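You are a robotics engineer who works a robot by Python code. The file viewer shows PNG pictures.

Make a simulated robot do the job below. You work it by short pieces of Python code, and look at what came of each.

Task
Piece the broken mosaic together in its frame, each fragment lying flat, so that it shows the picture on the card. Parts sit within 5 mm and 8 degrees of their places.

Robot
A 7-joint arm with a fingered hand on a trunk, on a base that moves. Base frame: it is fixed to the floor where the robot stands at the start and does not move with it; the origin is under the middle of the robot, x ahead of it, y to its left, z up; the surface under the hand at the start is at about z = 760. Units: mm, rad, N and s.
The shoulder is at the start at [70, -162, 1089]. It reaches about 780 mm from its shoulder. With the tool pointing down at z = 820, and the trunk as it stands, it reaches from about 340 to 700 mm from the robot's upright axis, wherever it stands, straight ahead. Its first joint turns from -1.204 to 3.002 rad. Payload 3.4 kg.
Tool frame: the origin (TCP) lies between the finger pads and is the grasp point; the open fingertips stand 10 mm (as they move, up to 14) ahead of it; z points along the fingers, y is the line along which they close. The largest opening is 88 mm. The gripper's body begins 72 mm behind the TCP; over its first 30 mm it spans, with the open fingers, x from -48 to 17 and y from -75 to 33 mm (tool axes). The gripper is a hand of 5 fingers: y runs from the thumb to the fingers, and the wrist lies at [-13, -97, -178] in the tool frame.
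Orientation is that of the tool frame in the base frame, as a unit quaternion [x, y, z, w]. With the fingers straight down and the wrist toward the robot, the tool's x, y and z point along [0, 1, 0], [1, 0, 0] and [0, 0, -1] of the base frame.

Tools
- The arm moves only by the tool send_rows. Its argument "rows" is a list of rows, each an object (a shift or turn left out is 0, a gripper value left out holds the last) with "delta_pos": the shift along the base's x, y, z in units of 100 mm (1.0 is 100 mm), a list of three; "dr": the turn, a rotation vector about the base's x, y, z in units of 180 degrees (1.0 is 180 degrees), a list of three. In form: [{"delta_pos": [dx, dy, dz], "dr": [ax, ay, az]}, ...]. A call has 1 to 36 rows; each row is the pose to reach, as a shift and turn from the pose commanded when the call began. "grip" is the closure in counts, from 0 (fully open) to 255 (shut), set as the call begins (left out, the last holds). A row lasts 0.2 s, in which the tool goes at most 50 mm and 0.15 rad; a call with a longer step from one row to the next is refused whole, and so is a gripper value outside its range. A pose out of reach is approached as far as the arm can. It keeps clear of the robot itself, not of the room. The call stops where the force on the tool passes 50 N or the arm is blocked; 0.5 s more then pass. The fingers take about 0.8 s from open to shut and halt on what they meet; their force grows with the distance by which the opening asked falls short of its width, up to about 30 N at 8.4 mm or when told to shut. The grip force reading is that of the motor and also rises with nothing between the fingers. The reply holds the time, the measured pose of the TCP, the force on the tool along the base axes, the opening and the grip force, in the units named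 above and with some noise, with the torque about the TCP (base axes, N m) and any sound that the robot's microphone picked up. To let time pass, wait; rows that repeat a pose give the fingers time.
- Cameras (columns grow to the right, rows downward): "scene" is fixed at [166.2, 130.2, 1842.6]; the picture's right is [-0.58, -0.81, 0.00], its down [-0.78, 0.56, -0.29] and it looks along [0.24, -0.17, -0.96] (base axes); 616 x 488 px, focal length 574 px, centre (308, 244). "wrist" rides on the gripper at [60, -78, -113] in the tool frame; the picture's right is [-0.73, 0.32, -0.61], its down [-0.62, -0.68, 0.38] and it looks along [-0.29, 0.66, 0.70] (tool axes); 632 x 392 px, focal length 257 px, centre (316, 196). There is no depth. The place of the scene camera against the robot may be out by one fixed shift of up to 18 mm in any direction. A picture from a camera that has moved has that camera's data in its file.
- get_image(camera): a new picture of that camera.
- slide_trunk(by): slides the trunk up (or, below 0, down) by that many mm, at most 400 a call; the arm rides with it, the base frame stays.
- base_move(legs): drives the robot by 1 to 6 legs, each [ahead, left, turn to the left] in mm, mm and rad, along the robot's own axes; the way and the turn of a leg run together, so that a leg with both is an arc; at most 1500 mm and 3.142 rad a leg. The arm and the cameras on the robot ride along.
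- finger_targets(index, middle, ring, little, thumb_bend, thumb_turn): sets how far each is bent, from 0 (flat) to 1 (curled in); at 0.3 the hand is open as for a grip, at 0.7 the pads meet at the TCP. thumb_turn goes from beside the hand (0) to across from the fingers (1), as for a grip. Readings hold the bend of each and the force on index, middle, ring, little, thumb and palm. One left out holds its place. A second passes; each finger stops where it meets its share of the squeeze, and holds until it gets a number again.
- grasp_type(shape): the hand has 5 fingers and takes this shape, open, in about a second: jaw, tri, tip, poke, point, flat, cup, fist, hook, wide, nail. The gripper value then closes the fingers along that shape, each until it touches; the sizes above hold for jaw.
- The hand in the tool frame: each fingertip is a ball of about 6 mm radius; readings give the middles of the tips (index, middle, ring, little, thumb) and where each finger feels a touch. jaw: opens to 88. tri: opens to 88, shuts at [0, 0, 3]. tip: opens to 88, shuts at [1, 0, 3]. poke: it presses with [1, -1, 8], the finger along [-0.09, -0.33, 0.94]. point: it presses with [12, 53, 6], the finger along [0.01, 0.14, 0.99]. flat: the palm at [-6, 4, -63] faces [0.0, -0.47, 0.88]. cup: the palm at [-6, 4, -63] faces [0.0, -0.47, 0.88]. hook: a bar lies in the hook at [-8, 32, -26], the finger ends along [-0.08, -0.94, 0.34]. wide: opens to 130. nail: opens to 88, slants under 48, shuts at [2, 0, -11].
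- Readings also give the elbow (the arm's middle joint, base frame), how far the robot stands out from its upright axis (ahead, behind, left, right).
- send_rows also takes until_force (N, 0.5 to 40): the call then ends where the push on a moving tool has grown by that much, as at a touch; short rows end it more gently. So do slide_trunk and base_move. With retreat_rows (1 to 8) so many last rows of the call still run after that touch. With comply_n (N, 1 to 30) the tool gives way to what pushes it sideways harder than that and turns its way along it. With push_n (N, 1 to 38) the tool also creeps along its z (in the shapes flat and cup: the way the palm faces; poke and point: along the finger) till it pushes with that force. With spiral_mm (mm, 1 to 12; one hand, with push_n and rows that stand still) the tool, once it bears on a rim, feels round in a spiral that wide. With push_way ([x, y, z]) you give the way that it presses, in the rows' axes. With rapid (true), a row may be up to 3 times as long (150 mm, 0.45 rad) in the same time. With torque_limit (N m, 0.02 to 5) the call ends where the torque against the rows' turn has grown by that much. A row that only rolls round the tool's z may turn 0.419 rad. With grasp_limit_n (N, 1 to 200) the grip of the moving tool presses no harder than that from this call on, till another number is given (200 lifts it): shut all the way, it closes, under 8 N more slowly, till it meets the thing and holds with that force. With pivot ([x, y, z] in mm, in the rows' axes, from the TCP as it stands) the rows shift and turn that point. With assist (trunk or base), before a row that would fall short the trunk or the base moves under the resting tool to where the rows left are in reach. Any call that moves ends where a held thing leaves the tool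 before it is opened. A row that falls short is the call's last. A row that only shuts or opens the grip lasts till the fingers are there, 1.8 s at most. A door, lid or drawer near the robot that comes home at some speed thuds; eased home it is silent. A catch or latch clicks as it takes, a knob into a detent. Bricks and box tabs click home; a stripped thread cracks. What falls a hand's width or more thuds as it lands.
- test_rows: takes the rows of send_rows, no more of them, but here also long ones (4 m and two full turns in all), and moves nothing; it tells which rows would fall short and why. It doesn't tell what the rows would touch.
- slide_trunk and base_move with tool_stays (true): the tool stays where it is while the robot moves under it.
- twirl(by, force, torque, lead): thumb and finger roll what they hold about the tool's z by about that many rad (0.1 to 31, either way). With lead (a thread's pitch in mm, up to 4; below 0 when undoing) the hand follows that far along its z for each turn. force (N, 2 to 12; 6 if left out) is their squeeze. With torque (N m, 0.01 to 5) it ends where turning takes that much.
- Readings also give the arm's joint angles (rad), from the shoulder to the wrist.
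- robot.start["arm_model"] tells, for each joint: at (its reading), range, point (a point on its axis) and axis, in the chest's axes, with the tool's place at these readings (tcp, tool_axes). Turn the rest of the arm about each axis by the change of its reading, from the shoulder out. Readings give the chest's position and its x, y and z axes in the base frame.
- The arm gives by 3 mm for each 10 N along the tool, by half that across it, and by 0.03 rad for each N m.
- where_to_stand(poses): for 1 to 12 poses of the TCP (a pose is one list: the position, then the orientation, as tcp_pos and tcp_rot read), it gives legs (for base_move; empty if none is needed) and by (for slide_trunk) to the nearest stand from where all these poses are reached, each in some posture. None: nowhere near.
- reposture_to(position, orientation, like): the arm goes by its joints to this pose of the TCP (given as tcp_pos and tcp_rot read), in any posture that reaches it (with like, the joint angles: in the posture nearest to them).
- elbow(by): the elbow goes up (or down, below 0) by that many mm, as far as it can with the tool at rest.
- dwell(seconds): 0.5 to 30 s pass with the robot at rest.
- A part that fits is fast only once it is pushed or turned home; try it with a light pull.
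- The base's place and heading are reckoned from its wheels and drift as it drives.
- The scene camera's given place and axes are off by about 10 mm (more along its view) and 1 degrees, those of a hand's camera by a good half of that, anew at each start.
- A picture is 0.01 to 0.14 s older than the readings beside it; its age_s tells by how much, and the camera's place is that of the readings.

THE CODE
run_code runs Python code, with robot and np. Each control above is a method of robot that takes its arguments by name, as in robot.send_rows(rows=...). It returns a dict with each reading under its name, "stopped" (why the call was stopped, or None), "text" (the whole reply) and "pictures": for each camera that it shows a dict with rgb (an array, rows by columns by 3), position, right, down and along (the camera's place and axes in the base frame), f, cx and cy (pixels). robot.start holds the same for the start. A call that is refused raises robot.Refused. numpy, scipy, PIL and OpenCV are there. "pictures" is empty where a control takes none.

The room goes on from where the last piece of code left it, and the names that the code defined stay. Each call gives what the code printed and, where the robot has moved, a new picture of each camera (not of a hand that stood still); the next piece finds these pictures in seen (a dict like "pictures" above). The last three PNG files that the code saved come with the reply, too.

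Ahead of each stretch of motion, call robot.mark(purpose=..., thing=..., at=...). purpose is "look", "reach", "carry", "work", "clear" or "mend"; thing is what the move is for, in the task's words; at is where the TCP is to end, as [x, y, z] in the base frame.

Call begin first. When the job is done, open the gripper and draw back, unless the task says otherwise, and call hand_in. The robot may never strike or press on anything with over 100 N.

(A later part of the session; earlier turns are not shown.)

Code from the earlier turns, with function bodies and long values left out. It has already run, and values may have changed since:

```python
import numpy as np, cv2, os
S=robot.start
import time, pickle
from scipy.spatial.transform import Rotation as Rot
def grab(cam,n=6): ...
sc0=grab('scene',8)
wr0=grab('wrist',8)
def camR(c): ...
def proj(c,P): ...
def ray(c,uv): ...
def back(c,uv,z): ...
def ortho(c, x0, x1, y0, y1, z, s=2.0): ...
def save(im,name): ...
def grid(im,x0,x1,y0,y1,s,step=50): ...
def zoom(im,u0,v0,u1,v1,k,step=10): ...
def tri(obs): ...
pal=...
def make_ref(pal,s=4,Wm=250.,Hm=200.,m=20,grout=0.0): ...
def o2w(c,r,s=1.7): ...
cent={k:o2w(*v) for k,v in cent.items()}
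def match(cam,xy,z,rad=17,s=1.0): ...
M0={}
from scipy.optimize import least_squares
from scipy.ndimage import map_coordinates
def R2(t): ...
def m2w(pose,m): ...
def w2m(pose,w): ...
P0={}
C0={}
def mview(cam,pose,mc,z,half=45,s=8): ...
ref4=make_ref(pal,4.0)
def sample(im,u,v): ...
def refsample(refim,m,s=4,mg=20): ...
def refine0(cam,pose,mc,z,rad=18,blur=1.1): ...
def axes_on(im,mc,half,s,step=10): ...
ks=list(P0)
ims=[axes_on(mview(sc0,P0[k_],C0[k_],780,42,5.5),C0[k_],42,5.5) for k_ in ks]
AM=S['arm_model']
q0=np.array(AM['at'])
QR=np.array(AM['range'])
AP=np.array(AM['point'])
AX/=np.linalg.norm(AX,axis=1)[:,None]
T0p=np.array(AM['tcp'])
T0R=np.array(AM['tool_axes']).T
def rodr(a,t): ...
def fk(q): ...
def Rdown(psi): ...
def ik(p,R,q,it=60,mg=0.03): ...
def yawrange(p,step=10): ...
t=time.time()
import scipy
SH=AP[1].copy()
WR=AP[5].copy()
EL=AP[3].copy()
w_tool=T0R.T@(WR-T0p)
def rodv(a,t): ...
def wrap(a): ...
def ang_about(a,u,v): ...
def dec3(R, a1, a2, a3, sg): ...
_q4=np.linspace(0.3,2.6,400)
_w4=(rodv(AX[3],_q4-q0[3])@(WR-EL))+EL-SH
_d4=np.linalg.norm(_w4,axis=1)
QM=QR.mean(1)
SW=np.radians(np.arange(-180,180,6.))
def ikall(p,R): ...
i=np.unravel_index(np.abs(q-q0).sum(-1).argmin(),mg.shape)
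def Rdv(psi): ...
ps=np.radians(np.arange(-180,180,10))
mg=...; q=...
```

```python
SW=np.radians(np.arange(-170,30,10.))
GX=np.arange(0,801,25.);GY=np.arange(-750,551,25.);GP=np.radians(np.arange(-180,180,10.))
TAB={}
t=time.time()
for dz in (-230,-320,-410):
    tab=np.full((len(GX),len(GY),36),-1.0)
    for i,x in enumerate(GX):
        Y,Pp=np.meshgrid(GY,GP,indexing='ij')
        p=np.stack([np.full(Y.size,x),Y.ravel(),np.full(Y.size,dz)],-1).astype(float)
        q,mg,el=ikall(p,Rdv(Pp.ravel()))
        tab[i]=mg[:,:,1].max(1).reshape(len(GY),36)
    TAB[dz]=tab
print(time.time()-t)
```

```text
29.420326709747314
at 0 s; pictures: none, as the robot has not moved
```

```python
POLY={
'cTL':[(-125,100),(-125,49),(-83,53),(-80,56),(-73.5,100)],
'T1':[(-73,100),(-82,53),(-73,40),(-33,41),(-19,58),(-41,100)],
'T2':[(-41,100),(-18,59),(8,58),(25,100)],
'T3':[(25,100),(9,58),(23,33),(78,53),(70,100)],
'cTR':[(70,100),(78,54),(125,52),(125,100)],
'L1':[(-125,48),(-125,-11),(-77,1),(-73,40),(-83,53)],
'tail':[(-73,40),(-77,2),(-75,-1),(-27,-3),(-22,4),(-33,41)],
'bird':[(-33,42),(-22,4),(18,10),(22,32),(8,58),(-18,59)],
'head':[(22,32),(18,10),(81,-4),(78,53)],
'R1':[(79,53),(81,-5),(125,-5),(125,52)],
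'L2':[(-125,-11),(-125,-49),(-86,-59),(-66,-42),(-76,0)],
'haunch':[(-75,-1),(-66,-42),(-25,-54),(-27,-3)],
'belly':[(-27,-4),(-25,-54),(23,-52),(17,9),(-21,3)],
'paw':[(18,10),(24,-53),(71,-46),(81,-4)],
'R2':[(81,-5),(71,-46),(82,-58),(125,-58),(125,-5)],
'cBL':[(-125,-49),(-125,-100),(-70,-100),(-86,-59)],
'B1':[(-86,-59),(-70,-100),(-39,-100),(-25,-55),(-66,-43)],
'B2':[(-25,-55),(-38,-100),(27,-100),(26,-53)],
'B3':[(26,-53),(27,-100),(82,-100),(82,-58),(71,-46)],
'cBR':[(82,-58),(82,-100),(125,-100),(125,-58)]}
POLY={k:np.array(v,float) for k,v in POLY.items()}
def centroid(p):
    x,y=p.T;x2,y2=np.roll(p,-1,0).T;c=x*y2-x2*y;return np.array([((x+x2)*c).sum(),((y+y2)*c).sum()])/(3*c.sum())
CM={k:centroid(v) for k,v in POLY.items()}
fc=np.array([o2w(*v) for v in [(800,641),(1226,738),(1148,1076),(722,979)]]); FR=np.array([*fc.mean(0),np.arctan2(*(fc[1]+fc[2]-fc[0]-fc[3])[::-1])]); print(FR,np.degrees(FR[2]))
from scipy.interpolate import RegularGridInterpolator as RGI
ITP={dz:RGI((GX,GY,np.r_[GP,np.pi]),np.concatenate([tb,tb[:,:,:1]],2),bounds_error=False,fill_value=-1) for dz,tb in TAB.items()}
def marg(st,xy,psi,dz):
    d=xy-st[:,:2];c,s=np.cos(st[:,2]),np.sin(st[:,2])
    return ITP[dz](np.stack([c*d[:,0]+s*d[:,1],-s*d[:,0]+c*d[:,1],wrap(psi-st[:,2])],-1))
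nT=np.array([np.cos(FR[2]+np.pi/2),np.sin(FR[2]+np.pi/2)]); lT=np.array([-nT[1],nT[0]])
ST=np.array([[*(a*nT+b*lT),np.radians(h)] for a in range(-250,1,25) for b in range(-300,351,25) for h in range(-45,46,15)])
GA={'belly':[0,90],'tail':[90],'bird':[95,22],'L2':[6],'cBL':[83],'cBR':[0,90],'R1':[0,90],'T2':[90],'L1':[0,100],'T1':[90],'cTL':[92,-4],'B1':[82],'cTR':[90,5],'R2':[90,-7],'B2':[90,-8],'paw':[88,-4]}
for k_ in GA:
    for g in GA[k_]:
        for fl in (0,180):
            a=np.radians(g+fl); res=[]
            for dz in ITP:
                m1=marg(ST,m2w(P0[k_],CM[k_]),P0[k_][2]+a,dz); m2=marg(ST,m2w(FR,CM[k_]),FR[2]+a,dz)
                m=np.minimum(m1,m2); i=m.argmax(); res.append((round(m[i],2),dz,np.round([ST[i,:2]@nT,ST[i,:2]@lT,np.degrees(ST[i,2])]).tolist(),round(m1.max(),2),round(m2.max(),2)))
            print(k_,g+fl,'pick',round(np.degrees(wrap(P0[k_][2]+a))),'place',round(np.degrees(wrap(FR[2]+a))),*max(res))
```

```text
[295.         -22.94117647  -1.79467873] -102.82751686223025
belly 0 pick 147 place -103 0.09 -410 [-50.0, 350.0, 30.0] 0.33 0.29
belly 180 pick -33 place 77 0.42 -410 [-125.0, 350.0, 0.0] 0.59 0.95
belly 90 pick -123 place -13 0.04 -410 [-75.0, 350.0, 30.0] 0.07 0.86
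belly 270 pick 57 place 167 0.56 -410 [-100.0, 125.0, 45.0] 0.99 0.57
tail 90 pick -170 place -13 0.1 -320 [-75.0, 325.0, 45.0] 0.2 0.67
tail 270 pick 10 place 167 0.56 -410 [-50.0, 175.0, 45.0] 1.01 0.57
bird 95 pick 86 place -8 0.79 -410 [-225.0, 300.0, 15.0] 0.94 0.99
bird 275 pick -94 place 172 0.21 -230 [-25.0, 200.0, 15.0] 0.23 0.35
bird 22 pick 13 place -81 0.4 -410 [-250.0, 350.0, 30.0] 0.67 0.42
bird 202 pick -167 place 99 0.37 -410 [-0.0, 125.0, 15.0] 0.47 0.9
L2 6 pick 157 place -97 0.29 -410 [-125.0, 325.0, 45.0] 0.62 0.29
L2 186 pick -23 place 83 0.38 -320 [-250.0, 300.0, 45.0] 0.41 0.82
cBL 83 pick 173 place -20 0.04 -410 [-25.0, 350.0, 15.0] 0.25 0.55
cBL 263 pick -7 place 160 0.58 -410 [-150.0, 225.0, 45.0] 0.89 0.65
cBR 0 pick -179 place -103 0.12 -320 [-25.0, 350.0, 15.0] 0.4 0.48
cBR 180 pick 1 place 77 0.52 -410 [-175.0, 225.0, 0.0] 0.85 0.87
cBR 90 pick -89 place -13 0.15 -410 [-250.0, 350.0, 30.0] 0.16 1.0
cBR 270 pick 91 place 167 0.5 -410 [-100.0, 125.0, 30.0] 0.93 0.61
R1 0 pick 66 place -103 0.57 -320 [-250.0, 300.0, 30.0] 0.86 0.64
R1 180 pick -114 place 77 0.13 -230 [-200.0, 200.0, 45.0] 0.28 0.72
R1 90 pick 156 place -13 0.35 -410 [-25.0, 300.0, 15.0] 0.56 1.0
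R1 270 pick -24 place 167 0.26 -410 [-150.0, -125.0, 45.0] 0.66 0.56
T2 90 pick 18 place -13 0.54 -410 [-250.0, 350.0, 0.0] 0.6 0.98
T2 270 pick -162 place 167 0.44 -410 [-0.0, 175.0, 45.0] 0.44 0.54
L1 0 pick -13 place -103 0.3 -410 [-75.0, 325.0, 45.0] 1.0 0.3
L1 180 pick 167 place 77 0.13 -410 [0.0, 0.0, 45.0] 0.13 0.95
L1 100 pick 87 place -3 0.27 -230 [-75.0, -150.0, 15.0] 0.66 0.62
L1 280 pick -93 place 177 0.46 -410 [-50.0, 275.0, 45.0] 0.54 0.53
T1 90 pick 37 place -13 0.25 -230 [-25.0, -50.0, 0.0] 0.82 0.74
T1 270 pick -143 place 167 -0.12 -230 [-0.0, 125.0, 45.0] -0.12 0.35
cTL 92 pick -173 place -11 -0.56 -230 [0.0, -50.0, 45.0] -0.56 0.7
cTL 272 pick 7 place 169 0.43 -410 [0.0, -25.0, 45.0] 0.66 0.55
cTL -4 pick 91 place -107 -0.1 -230 [0.0, -175.0, 45.0] -0.04 0.4
cTL 176 pick -89 place 73 0.21 -230 [0.0, -125.0, 45.0] 0.5 0.75
B1 82 pick -12 place -21 0.18 -230 [-75.0, -200.0, 30.0] 0.78 0.51
B1 262 pick 168 place 159 -0.63 -230 [0.0, -225.0, 45.0] -0.63 0.57
cTR 90 pick 93 place -13 0.35 -410 [-200.0, -275.0, 30.0] 0.8 0.99
cTR 270 pick -87 place 167 0.38 -320 [-0.0, 125.0, 30.0] 0.75 0.48
cTR 5 pick 8 place -98 0.34 -230 [-225.0, 75.0, 45.0] 0.81 0.54
cTR 185 pick -172 place 82 0.35 -410 [-0.0, -150.0, 45.0] 0.35 0.92
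R2 90 pick 25 place -13 0.54 -410 [-250.0, 100.0, 15.0] 1.01 1.0
R2 270 pick -155 place 167 0.33 -410 [-25.0, -50.0, 45.0] 0.46 0.57
R2 -7 pick -72 place -110 0.42 -320 [-225.0, 350.0, 15.0] 0.78 0.56
R2 173 pick 108 place 70 0.66 -410 [-100.0, -300.0, 15.0] 0.77 0.95
B2 90 pick 162 place -13 0.19 -230 [-75.0, -250.0, 30.0] 0.35 0.59
B2 270 pick -18 place 167 0.43 -320 [-175.0, 150.0, 30.0] 0.94 0.54
B2 -8 pick 64 place -111 0.26 -230 [-25.0, -25.0, 15.0] 0.72 0.3
B2 172 pick -116 place 69 0.5 -320 [-150.0, 300.0, 15.0] 0.7 0.77
paw 88 pick 105 place -15 0.34 -410 [-250.0, -75.0, -15.0] 0.79 0.97
paw 268 pick -75 place 165 0.35 -320 [0.0, 300.0, 0.0] 0.74 0.52
paw -4 pick 13 place -107 0.32 -230 [-250.0, 275.0, 30.0] 0.75 0.4
paw 176 pick -167 place 73 0.43 -410 [-150.0, -75.0, 45.0] 0.46 0.95
at 0 s; pictures: none, as the robot has not moved
```

```python
left=['belly','tail','bird','L2','cBL','cBR','R1','T2']
def piece_marg(k_,ST,dz,gas=None):
    out=[];gs=[]
    for g in (gas or GA[k_]):
        for fl in (0,180):
            a=np.radians(g+fl)
            out.append(np.minimum(marg(ST,m2w(P0[k_],CM[k_]),P0[k_][2]+a,dz),marg(ST,m2w(FR,CM[k_]),FR[2]+a,dz)));gs.append(g+fl)
    out=np.array(out);return out.max(0),np.array(gs)[out.argmax(0)]
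for dz in (-320,-410):
    mm=[piece_marg(k_,ST,dz) for k_ in left]
    sc=np.sum([np.minimum(m[0],0.3) for m in mm],0)
    for i in np.argsort(-sc)[:8]:
        print(dz,np.round([ST[i,:2]@nT,ST[i,:2]@lT,np.degrees(ST[i,2])]),[(k_,round(float(m[0][i]),2),int(m[1][i])) for k_,m in zip(left,mm)])
```

```text
-320 [-225.  225.   30.] [('belly', 0.33, 180), ('tail', 0.03, 270), ('bird', 0.48, 95), ('L2', 0.12, 186), ('cBL', 0.32, 263), ('cBR', 0.34, 180), ('R1', 0.35, 0), ('T2', 0.23, 90)]
-320 [-225.  250.   30.] [('belly', 0.39, 180), ('tail', 0.03, 270), ('bird', 0.5, 95), ('L2', 0.12, 186), ('cBL', 0.33, 263), ('cBR', 0.29, 180), ('R1', 0.4, 0), ('T2', 0.23, 90)]
-320 [-175.  250.   30.] [('belly', 0.33, 180), ('tail', 0.18, 270), ('bird', 0.3, 95), ('L2', 0.12, 6), ('cBL', 0.44, 263), ('cBR', 0.3, 180), ('R1', 0.26, 0), ('T2', 0.1, 90)]
-320 [-125.  125.   45.] [('belly', 0.46, 270), ('tail', 0.38, 270), ('bird', 0.21, 202), ('L2', 0.11, 6), ('cBL', 0.28, 263), ('cBR', 0.35, 270), ('R1', 0.17, 90), ('T2', 0.18, 270)]
-320 [-200.  250.   30.] [('belly', 0.37, 180), ('tail', 0.12, 270), ('bird', 0.4, 95), ('L2', 0.07, 186), ('cBL', 0.39, 263), ('cBR', 0.3, 180), ('R1', 0.33, 0), ('T2', 0.16, 90)]
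-320 [-175.  225.   30.] [('belly', 0.32, 180), ('tail', 0.21, 270), ('bird', 0.31, 95), ('L2', 0.1, 6), ('cBL', 0.45, 263), ('cBR', 0.31, 180), ('R1', 0.21, 0), ('T2', 0.12, 90)]
-320 [-200.  225.   30.] [('belly', 0.37, 180), ('tail', 0.13, 270), ('bird', 0.39, 95), ('L2', 0.07, 186), ('cBL', 0.39, 263), ('cBR', 0.32, 180), ('R1', 0.27, 0), ('T2', 0.17, 90)]
-320 [-250.  200.   45.] [('belly', 0.3, 180), ('tail', 0.01, 270), ('bird', 0.52, 95), ('L2', 0.14, 186), ('cBL', 0.32, 263), ('cBR', 0.22, 180), ('R1', 0.43, 0), ('T2', 0.25, 90)]
-410 [-75. 150.  30.] [('belly', 0.34, 270), ('tail', 0.3, 270), ('bird', 0.3, 202), ('L2', 0.06, 186), ('cBL', 0.36, 263), ('cBR', 0.47, 270), ('R1', 0.25, 90), ('T2', 0.24, 270)]
-410 [-50. 175.  15.] [('belly', 0.31, 270), ('tail', 0.32, 270), ('bird', 0.3, 202), ('L2', 0.07, 186), ('cBL', 0.31, 263), ('cBR', 0.3, 270), ('R1', 0.27, 90), ('T2', 0.21, 270)]
-410 [-100.  125.   30.] [('belly', 0.3, 270), ('tail', 0.28, 270), ('bird', 0.32, 202), ('L2', 0.11, 186), ('cBL', 0.41, 263), ('cBR', 0.5, 270), ('R1', 0.28, 90), ('T2', 0.19, 270)]
-410 [-100.   75.   30.] [('belly', 0.34, 270), ('tail', 0.33, 270), ('bird', 0.29, 202), ('L2', 0.14, 186), ('cBL', 0.4, 263), ('cBR', 0.39, 270), ('R1', 0.23, 90), ('T2', 0.18, 90)]
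-410 [-75. 125.  30.] [('belly', 0.33, 270), ('tail', 0.33, 270), ('bird', 0.32, 202), ('L2', 0.08, 186), ('cBL', 0.35, 263), ('cBR', 0.43, 270), ('R1', 0.25, 90), ('T2', 0.21, 270)]
-410 [-100.  100.   30.] [('belly', 0.34, 270), ('tail', 0.31, 270), ('bird', 0.31, 202), ('L2', 0.12, 186), ('cBL', 0.4, 263), ('cBR', 0.43, 270), ('R1', 0.26, 90), ('T2', 0.14, 90)]
-410 [-125.   50.   45.] [('belly', 0.32, 270), ('tail', 0.3, 270), ('bird', 0.29, 202), ('L2', 0.15, 186), ('cBL', 0.46, 263), ('cBR', 0.48, 270), ('R1', 0.22, 90), ('T2', 0.17, 90)]
-410 [-50. 150.  15.] [('belly', 0.35, 270), ('tail', 0.34, 270), ('bird', 0.3, 202), ('L2', 0.1, 186), ('cBL', 0.31, 263), ('cBR', 0.33, 270), ('R1', 0.23, 90), ('T2', 0.19, 270)]
at 0 s; pictures: none, as the robot has not moved
```

```python
LAST=dict(S)
LOG=[]
def upd(r):
    global LAST
    LAST={k:v for k,v in r.items() if k!='pictures'}
    LOG.append(LAST); return r
def brief(r=None):
    r=r or LAST
    R=Rot.from_quat(r['tcp_rot']).as_matrix()
    print('t',r['time_s'],'stop',r['stopped'],'tcp',r['tcp_pos'],'psi %.1f'%np.degrees(np.arctan2(R[1,1],R[0,1])),'z-axis',R[:,2].round(3),'F',r['contact_force'],'w',r['width'],'gf',r['grasp_force'],'q',r['joint angles'],'chest z',r['chest position'][2])
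def leg_to(x,y,h):
    bx,by,bh=LAST['robot x, y, heading']; d=R2(-bh)@np.array([x-bx,y-by]); th=h-bh
    V=np.eye(2) if abs(th)<1e-4 else np.array([[np.sin(th)/th,-(1-np.cos(th))/th],[(1-np.cos(th))/th,np.sin(th)/th]])
    a=np.linalg.solve(V,d); return [float(a[0]),float(a[1]),float(th)]
st=-100*nT+100*lT; lg=leg_to(*st,np.radians(30)); print(st,lg)
robot.mark(purpose='reach',thing='fragment with the tail',at=[511,47,785])
r=upd(robot.base_move(legs=[lg])); print(r['text'])
```

```text
[-75.30260439 119.70596381] [-43.928367755954376, 139.0127691545975, 0.5175987755982988]
time_s: 2.2
tcp_pos: [371.5, 205.5, 1065.2]
tcp_rot: [0.513, 0.858, 0.0, -0.001]
contact_force: [0.7, 0.9, -0.5]
ft_torque: [0.01, 0.01, -0.02]
width: 87.5
grasp_force: 0.0
shape: jaw
bend: [0.3, 0.3, 0.3, 0.3, 0.3, 0.97]
finger forces: [0.0, 0.0, 0.0, 0.0, 0.1, 0.0]
fingertips: [[5.4, 49.4, 2.2], [-8.7, 50.1, 2.9], [-22.9, 49.8, -0.1], [-35.6, 47.6, -16.0], [-0.1, -50.0, 1.1]]
joint angles: [2.283, 0.935, -1.796, 2.22, 1.499, -1.41, 1.286]
elbow: [312.5, -112.1, 1217.6]
trunk travel left (down, up): [-575.0, 365.0]
robot x, y, heading: [-74.2, 128.2, 0.495]
stands out: [497.0, 261.0, 261.0, 461.0]
chest position: [-76.1, 125.0, 1089.0]
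chest axes: [[0.8801, 0.4749, -0.0005], [-0.4749, 0.8801, 0.0014], [0.0011, -0.001, 1.0]]
at 2 s; pictures: scene, wrist
```

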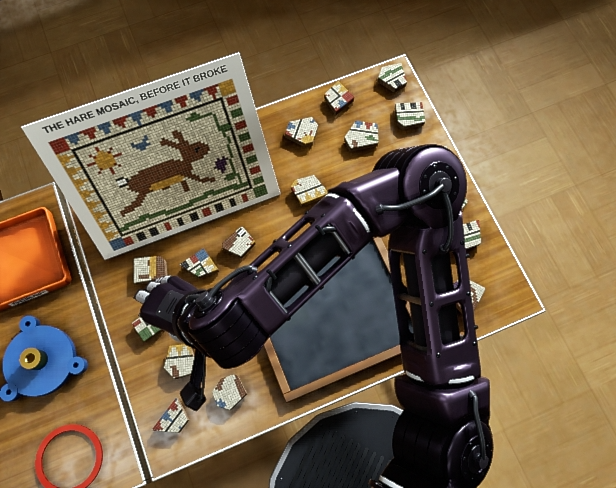

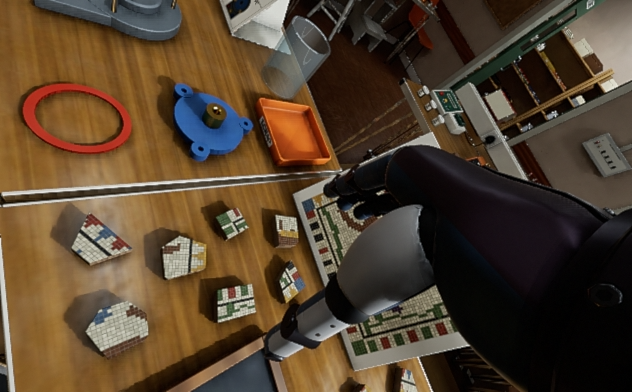

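```python
VIEWS={}
def look(name,n=4,scene=False):
    w=grab('wrist',n); w['state']=dict(LAST); VIEWS[name]=w
    if scene:
        s_=grab('scene',3); s_['state']=dict(LAST); VIEWS[name+'_s']=s_
    return w
wr0['state']={k:v for k,v in S.items() if k not in('pictures',)}; VIEWS['w0']=wr0; VIEWS['w0_s']=sc0
look('w1',6,True)
ps_=[robot.get_image(camera='wrist')['pictures']['wrist'] for _ in range(4)]
for p in ps_: print(p['position'],p['right'],p['along'],p['age_s'])
def cur():
    return np.array(LAST['tcp_pos'],float),Rot.from_quat(LAST['tcp_rot']).as_matrix()
def psi_of(R): return np.arctan2(R[1,1],R[0,1])
p,R=cur()
print('mount',R.T@(ps_[0]['position']-p),camR(ps_[0])@R)
p0_=np.array(S['tcp_pos']);R0_=Rot.from_quat(S['tcp_rot']).as_matrix()
print('mount',R0_.T@(wr0['position']-p0_),camR(wr0)@R0_)
def mkrows(poses,start=None):
    p,R=start or cur()
    return [{'delta_pos':((pp-p)/100).tolist(),'dr':(Rot.from_matrix(RR@R.T).as_rotvec()/np.pi).tolist()} for pp,RR in poses]
tg=np.array([*m2w(P0['tail'],CM['tail']),830])
print(robot.test_rows(rows=mkrows([(tg,Rdown(np.radians(10)))]))['text'])
o=ortho(VIEWS['w1_s'],100,800,-550,550,780,1.7)
save(grid(o,100,800,-550,550,1.7),'o.png')
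```

```text
[ 276.5  220.6 1178.2] [ 0.6304 -0.4861  0.6053] [ 0.714   0.0569 -0.6978] 0.042
[ 276.5  220.6 1178.2] [ 0.6304 -0.4861  0.6053] [ 0.714   0.0569 -0.6978] 0.042
[ 276.5  220.6 1178.2] [ 0.6304 -0.4861  0.6053] [ 0.714   0.0569 -0.6978] 0.042
[ 276.5  220.6 1178.2] [ 0.6304 -0.4861  0.6053] [ 0.714   0.0569 -0.6978] 0.042
mount [  58.45992311  -76.65400997 -112.82114228] [[-0.72553765  0.32461797 -0.60688035]
 [-0.62462143 -0.68087809  0.38272725]
 [-0.2890181   0.65660663  0.69663098]]
mount [  59.35941078  -77.35941078 -112.60684666] [[-0.72654237  0.32174237 -0.60708394]
 [-0.62264263 -0.68195737  0.38368466]
 [-0.29058519  0.65678519  0.69586141]]
every row is in reach
fingertips at the last pose, as now bent (base frame): [[560.0, 60.0, 828.0], [563.0, 46.0, 827.0], [566.0, 32.0, 830.0], [566.0, 19.0, 846.0], [463.0, 38.0, 829.0]]
at 2 s; pictures: scene, wrist, o.png
```

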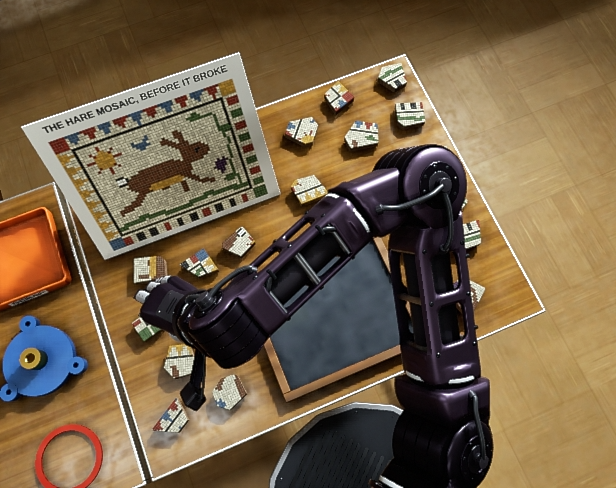

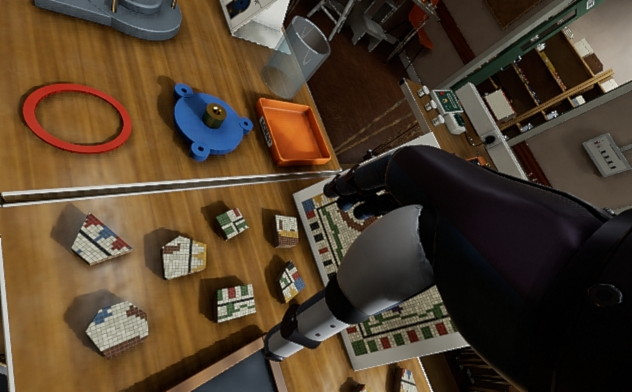

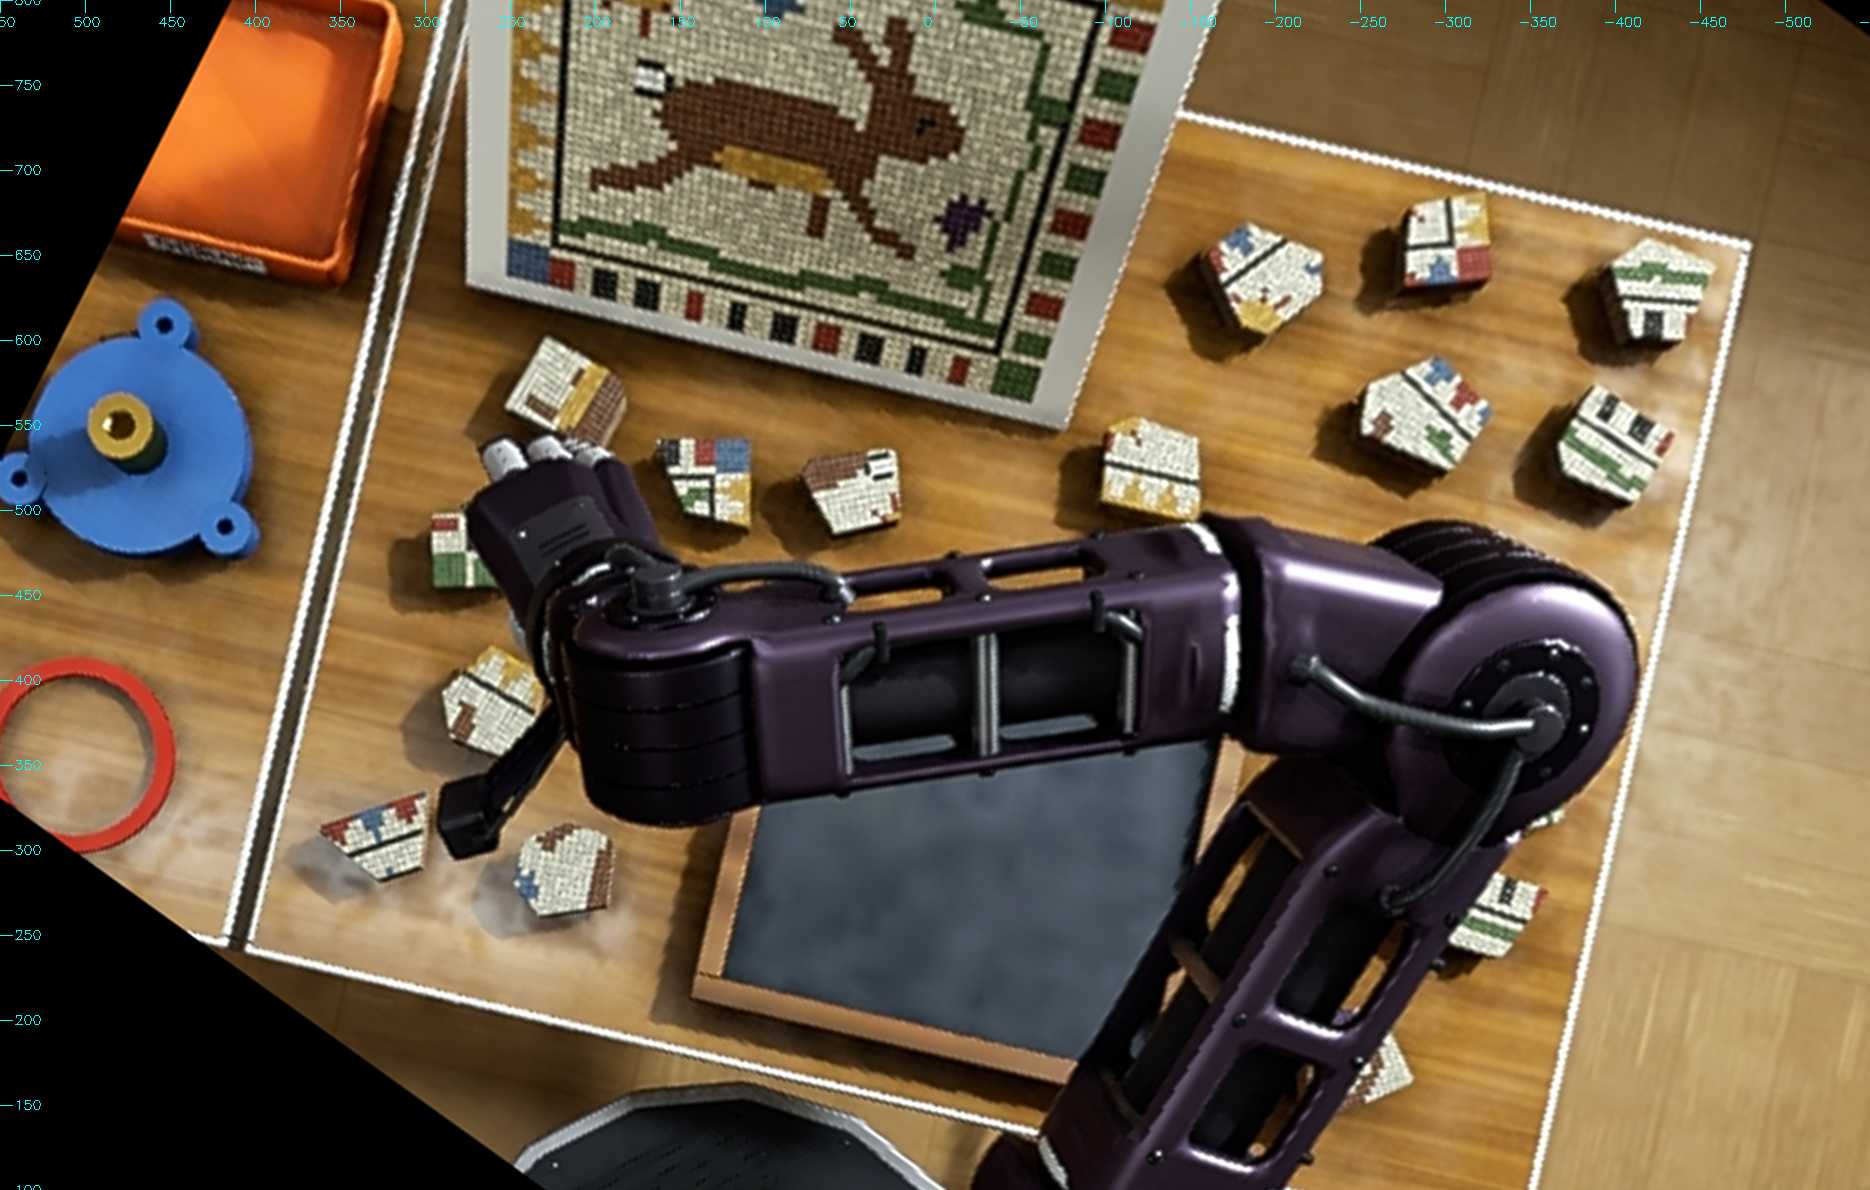

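```python
def path(wps,start=None,vmax=40.,wmax=0.13,ease=True,blend=True):
    """wps: list of (xyz, psi) with psi unwrapped; smooth rows through them (corners rounded)"""
    p,R=start or cur(); ps0=psi_of(R)
    ps0+=2*np.pi*np.round((PSI-ps0)/(2*np.pi))
    K=np.array([[*p,ps0]]+[[*w[0],w[1]] for w in wps],float)
    sc=np.array([1/vmax]*3+[1/wmax])
    seg=[max(np.linalg.norm((b-a)[:3])/vmax,abs((b-a)[3])/wmax,1e-3) for a,b in zip(K[:-1],K[1:])]
    T=np.r_[0,np.cumsum(seg)]
    tt=np.arange(0,T[-1]+0.05,0.05)
    X=np.stack([np.interp(tt,T,K[:,i]) for i in range(4)],-1)
    w=30 if ease else 1
    Xp=np.vstack([np.tile(X[0],(w,1)),X,np.tile(K[-1],(w,1))])
    Xs=np.stack([np.convolve(Xp[:,i],np.ones(w)/w,'valid') for i in range(4)],-1)
    n=int(np.ceil((len(Xs)-1)/20))
    idx=np.linspace(0,len(Xs)-1,n+1)[1:]
    out=np.stack([np.interp(idx,np.arange(len(Xs)),Xs[:,i]) for i in range(4)],-1); out[-1]=K[-1]
    return out
PSI=psi_of(cur()[1])
def go(wps,grip=None,test=True,vmax=40.,wmax=0.13,**kw):
    global PSI
    X=path(wps,vmax=vmax,wmax=wmax)
    assert len(X)<=36,len(X)
    rows=mkrows([(x[:3],Rdown(x[3])) for x in X])
    if test:
        tx=robot.test_rows(rows=rows)['text']
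        if not tx.startswith('every row is in reach'): raise RuntimeError(tx)
    if grip is not None: kw['grip']=int(round(grip))
    r=upd(robot.send_rows(rows=rows,**kw)); PSI=X[-1,3]; brief(); return r
r=upd(robot.slide_trunk(by=100,tool_stays=True)); brief()
r=upd(robot.grasp_type(shape='tri')); brief(); print(r['fingertips'],r['bend'])
r=go([((440,100,920),np.radians(18))],grip=70)
print(r['text'])
look('w2',6,True);
```

```text
t 4.2 stop None tcp [371.7, 205.4, 1064.8] psi 28.4 z-axis [-0.002  0.001 -1.   ] F [0.2, -0.4, 0.0] w 87.5 gf 0.1 q [2.08, 0.963, -1.93, 2.367, 1.168, -1.306, 1.473] chest z 1188.6
t 5.2 stop None tcp [371.7, 205.4, 1065.2] psi 28.2 z-axis [-0.002  0.001 -1.   ] F [-0.7, 0.3, -0.3] w 86.3 gf 0.1 q [2.08, 0.963, -1.93, 2.367, 1.171, -1.307, 1.473] chest z 1188.3
[[6.6, 48.5, 1.7], [-7.3, 49.6, 3.9], [-20.5, -6.3, -42.2], [-30.3, -7.3, -45.8], [-0.1, -50.0, 1.1]] [0.31, 0.3, 0.93, 0.92, 0.33, 0.97]
t 7.7 stop None tcp [439.7, 102.0, 920.3] psi 18.1 z-axis [-0.002  0.001 -1.   ] F [-0.1, -0.2, -0.8] w 63.7 gf 0.1 q [1.785, 1.253, -2.183, 2.229, 0.674, -1.045, 1.478] chest z 1188.1
time_s: 7.7
tcp_pos: [439.7, 102.0, 920.3]
tcp_rot: [0.587, 0.81, 0.0, -0.001]
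contact_force: [-0.1, -0.2, -0.8]
ft_torque: [0.01, 0.02, 0.01]
width: 63.7
grasp_force: 0.1
shape: tri
bend: [0.41, 0.41, 0.95, 0.96, 0.41, 0.99]
finger forces: [0.0, 0.1, 0.1, 0.0, 0.1, 0.0]
fingertips: [[7.1, 37.1, 4.3], [-6.3, 37.6, 2.4], [-20.6, -5.5, -47.2], [-30.1, -6.8, -52.3], [-0.6, -39.0, 3.3]]
joint angles: [1.785, 1.253, -2.183, 2.229, 0.674, -1.045, 1.478]
elbow: [301.1, -178.1, 1197.3]
joints allow a turn about the tool's z of: [1.745, -0.698]
trunk travel left (down, up): [-675.0, 265.0]
robot x, y, heading: [-74.2, 128.3, 0.497]
stands out: [502.0, 261.0, 261.0, 521.0]
chest position: [-76.4, 124.5, 1188.1]
chest axes: [[0.8801, 0.4749, -0.0004], [-0.4749, 0.8801, 0.0021], [0.0013, -0.0016, 1.0]]
at 8 s; pictures: scene, wrist
```

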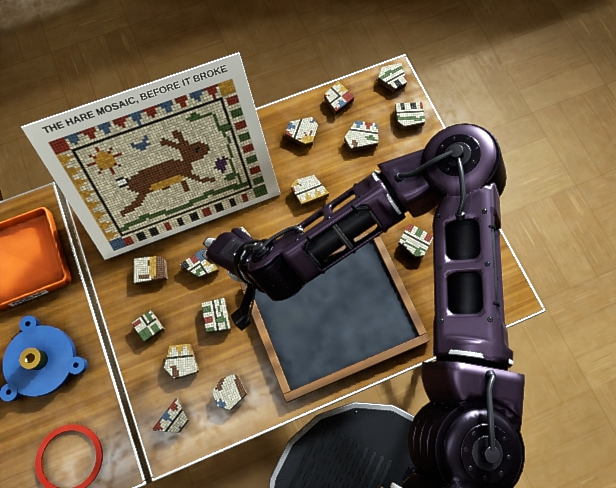

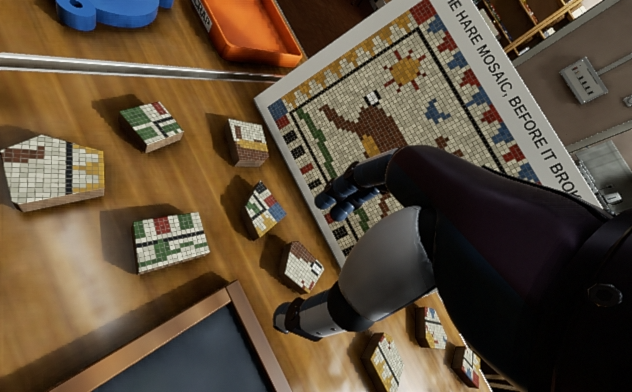

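```python
w=VIEWS['w2']
save(zoom(w['rgb'],0,90,340,392,5),'a.png')
for n in('w1','w2'):
    w=VIEWS[n];p=np.array(w['state']['tcp_pos']);R=Rot.from_quat(w['state']['tcp_rot']).as_matrix()
    print(R.T@(w['position']-p),(camR(w)@R).round(4).tolist())
save(zoom(VIEWS['w1']['rgb'],40,180,340,392,5),'b.png')
```

```text
[  58.45992311  -76.65400997 -112.82114228] [[-0.7255, 0.3246, -0.6069], [-0.6246, -0.6809, 0.3827], [-0.289, 0.6566, 0.6966]]
[  58.5437267   -77.0904538  -114.41500774] [[-0.7258, 0.3232, -0.6073], [-0.6234, -0.6823, 0.382], [-0.2908, 0.6559, 0.6967]]
at 8 s; pictures: a.png, b.png
```

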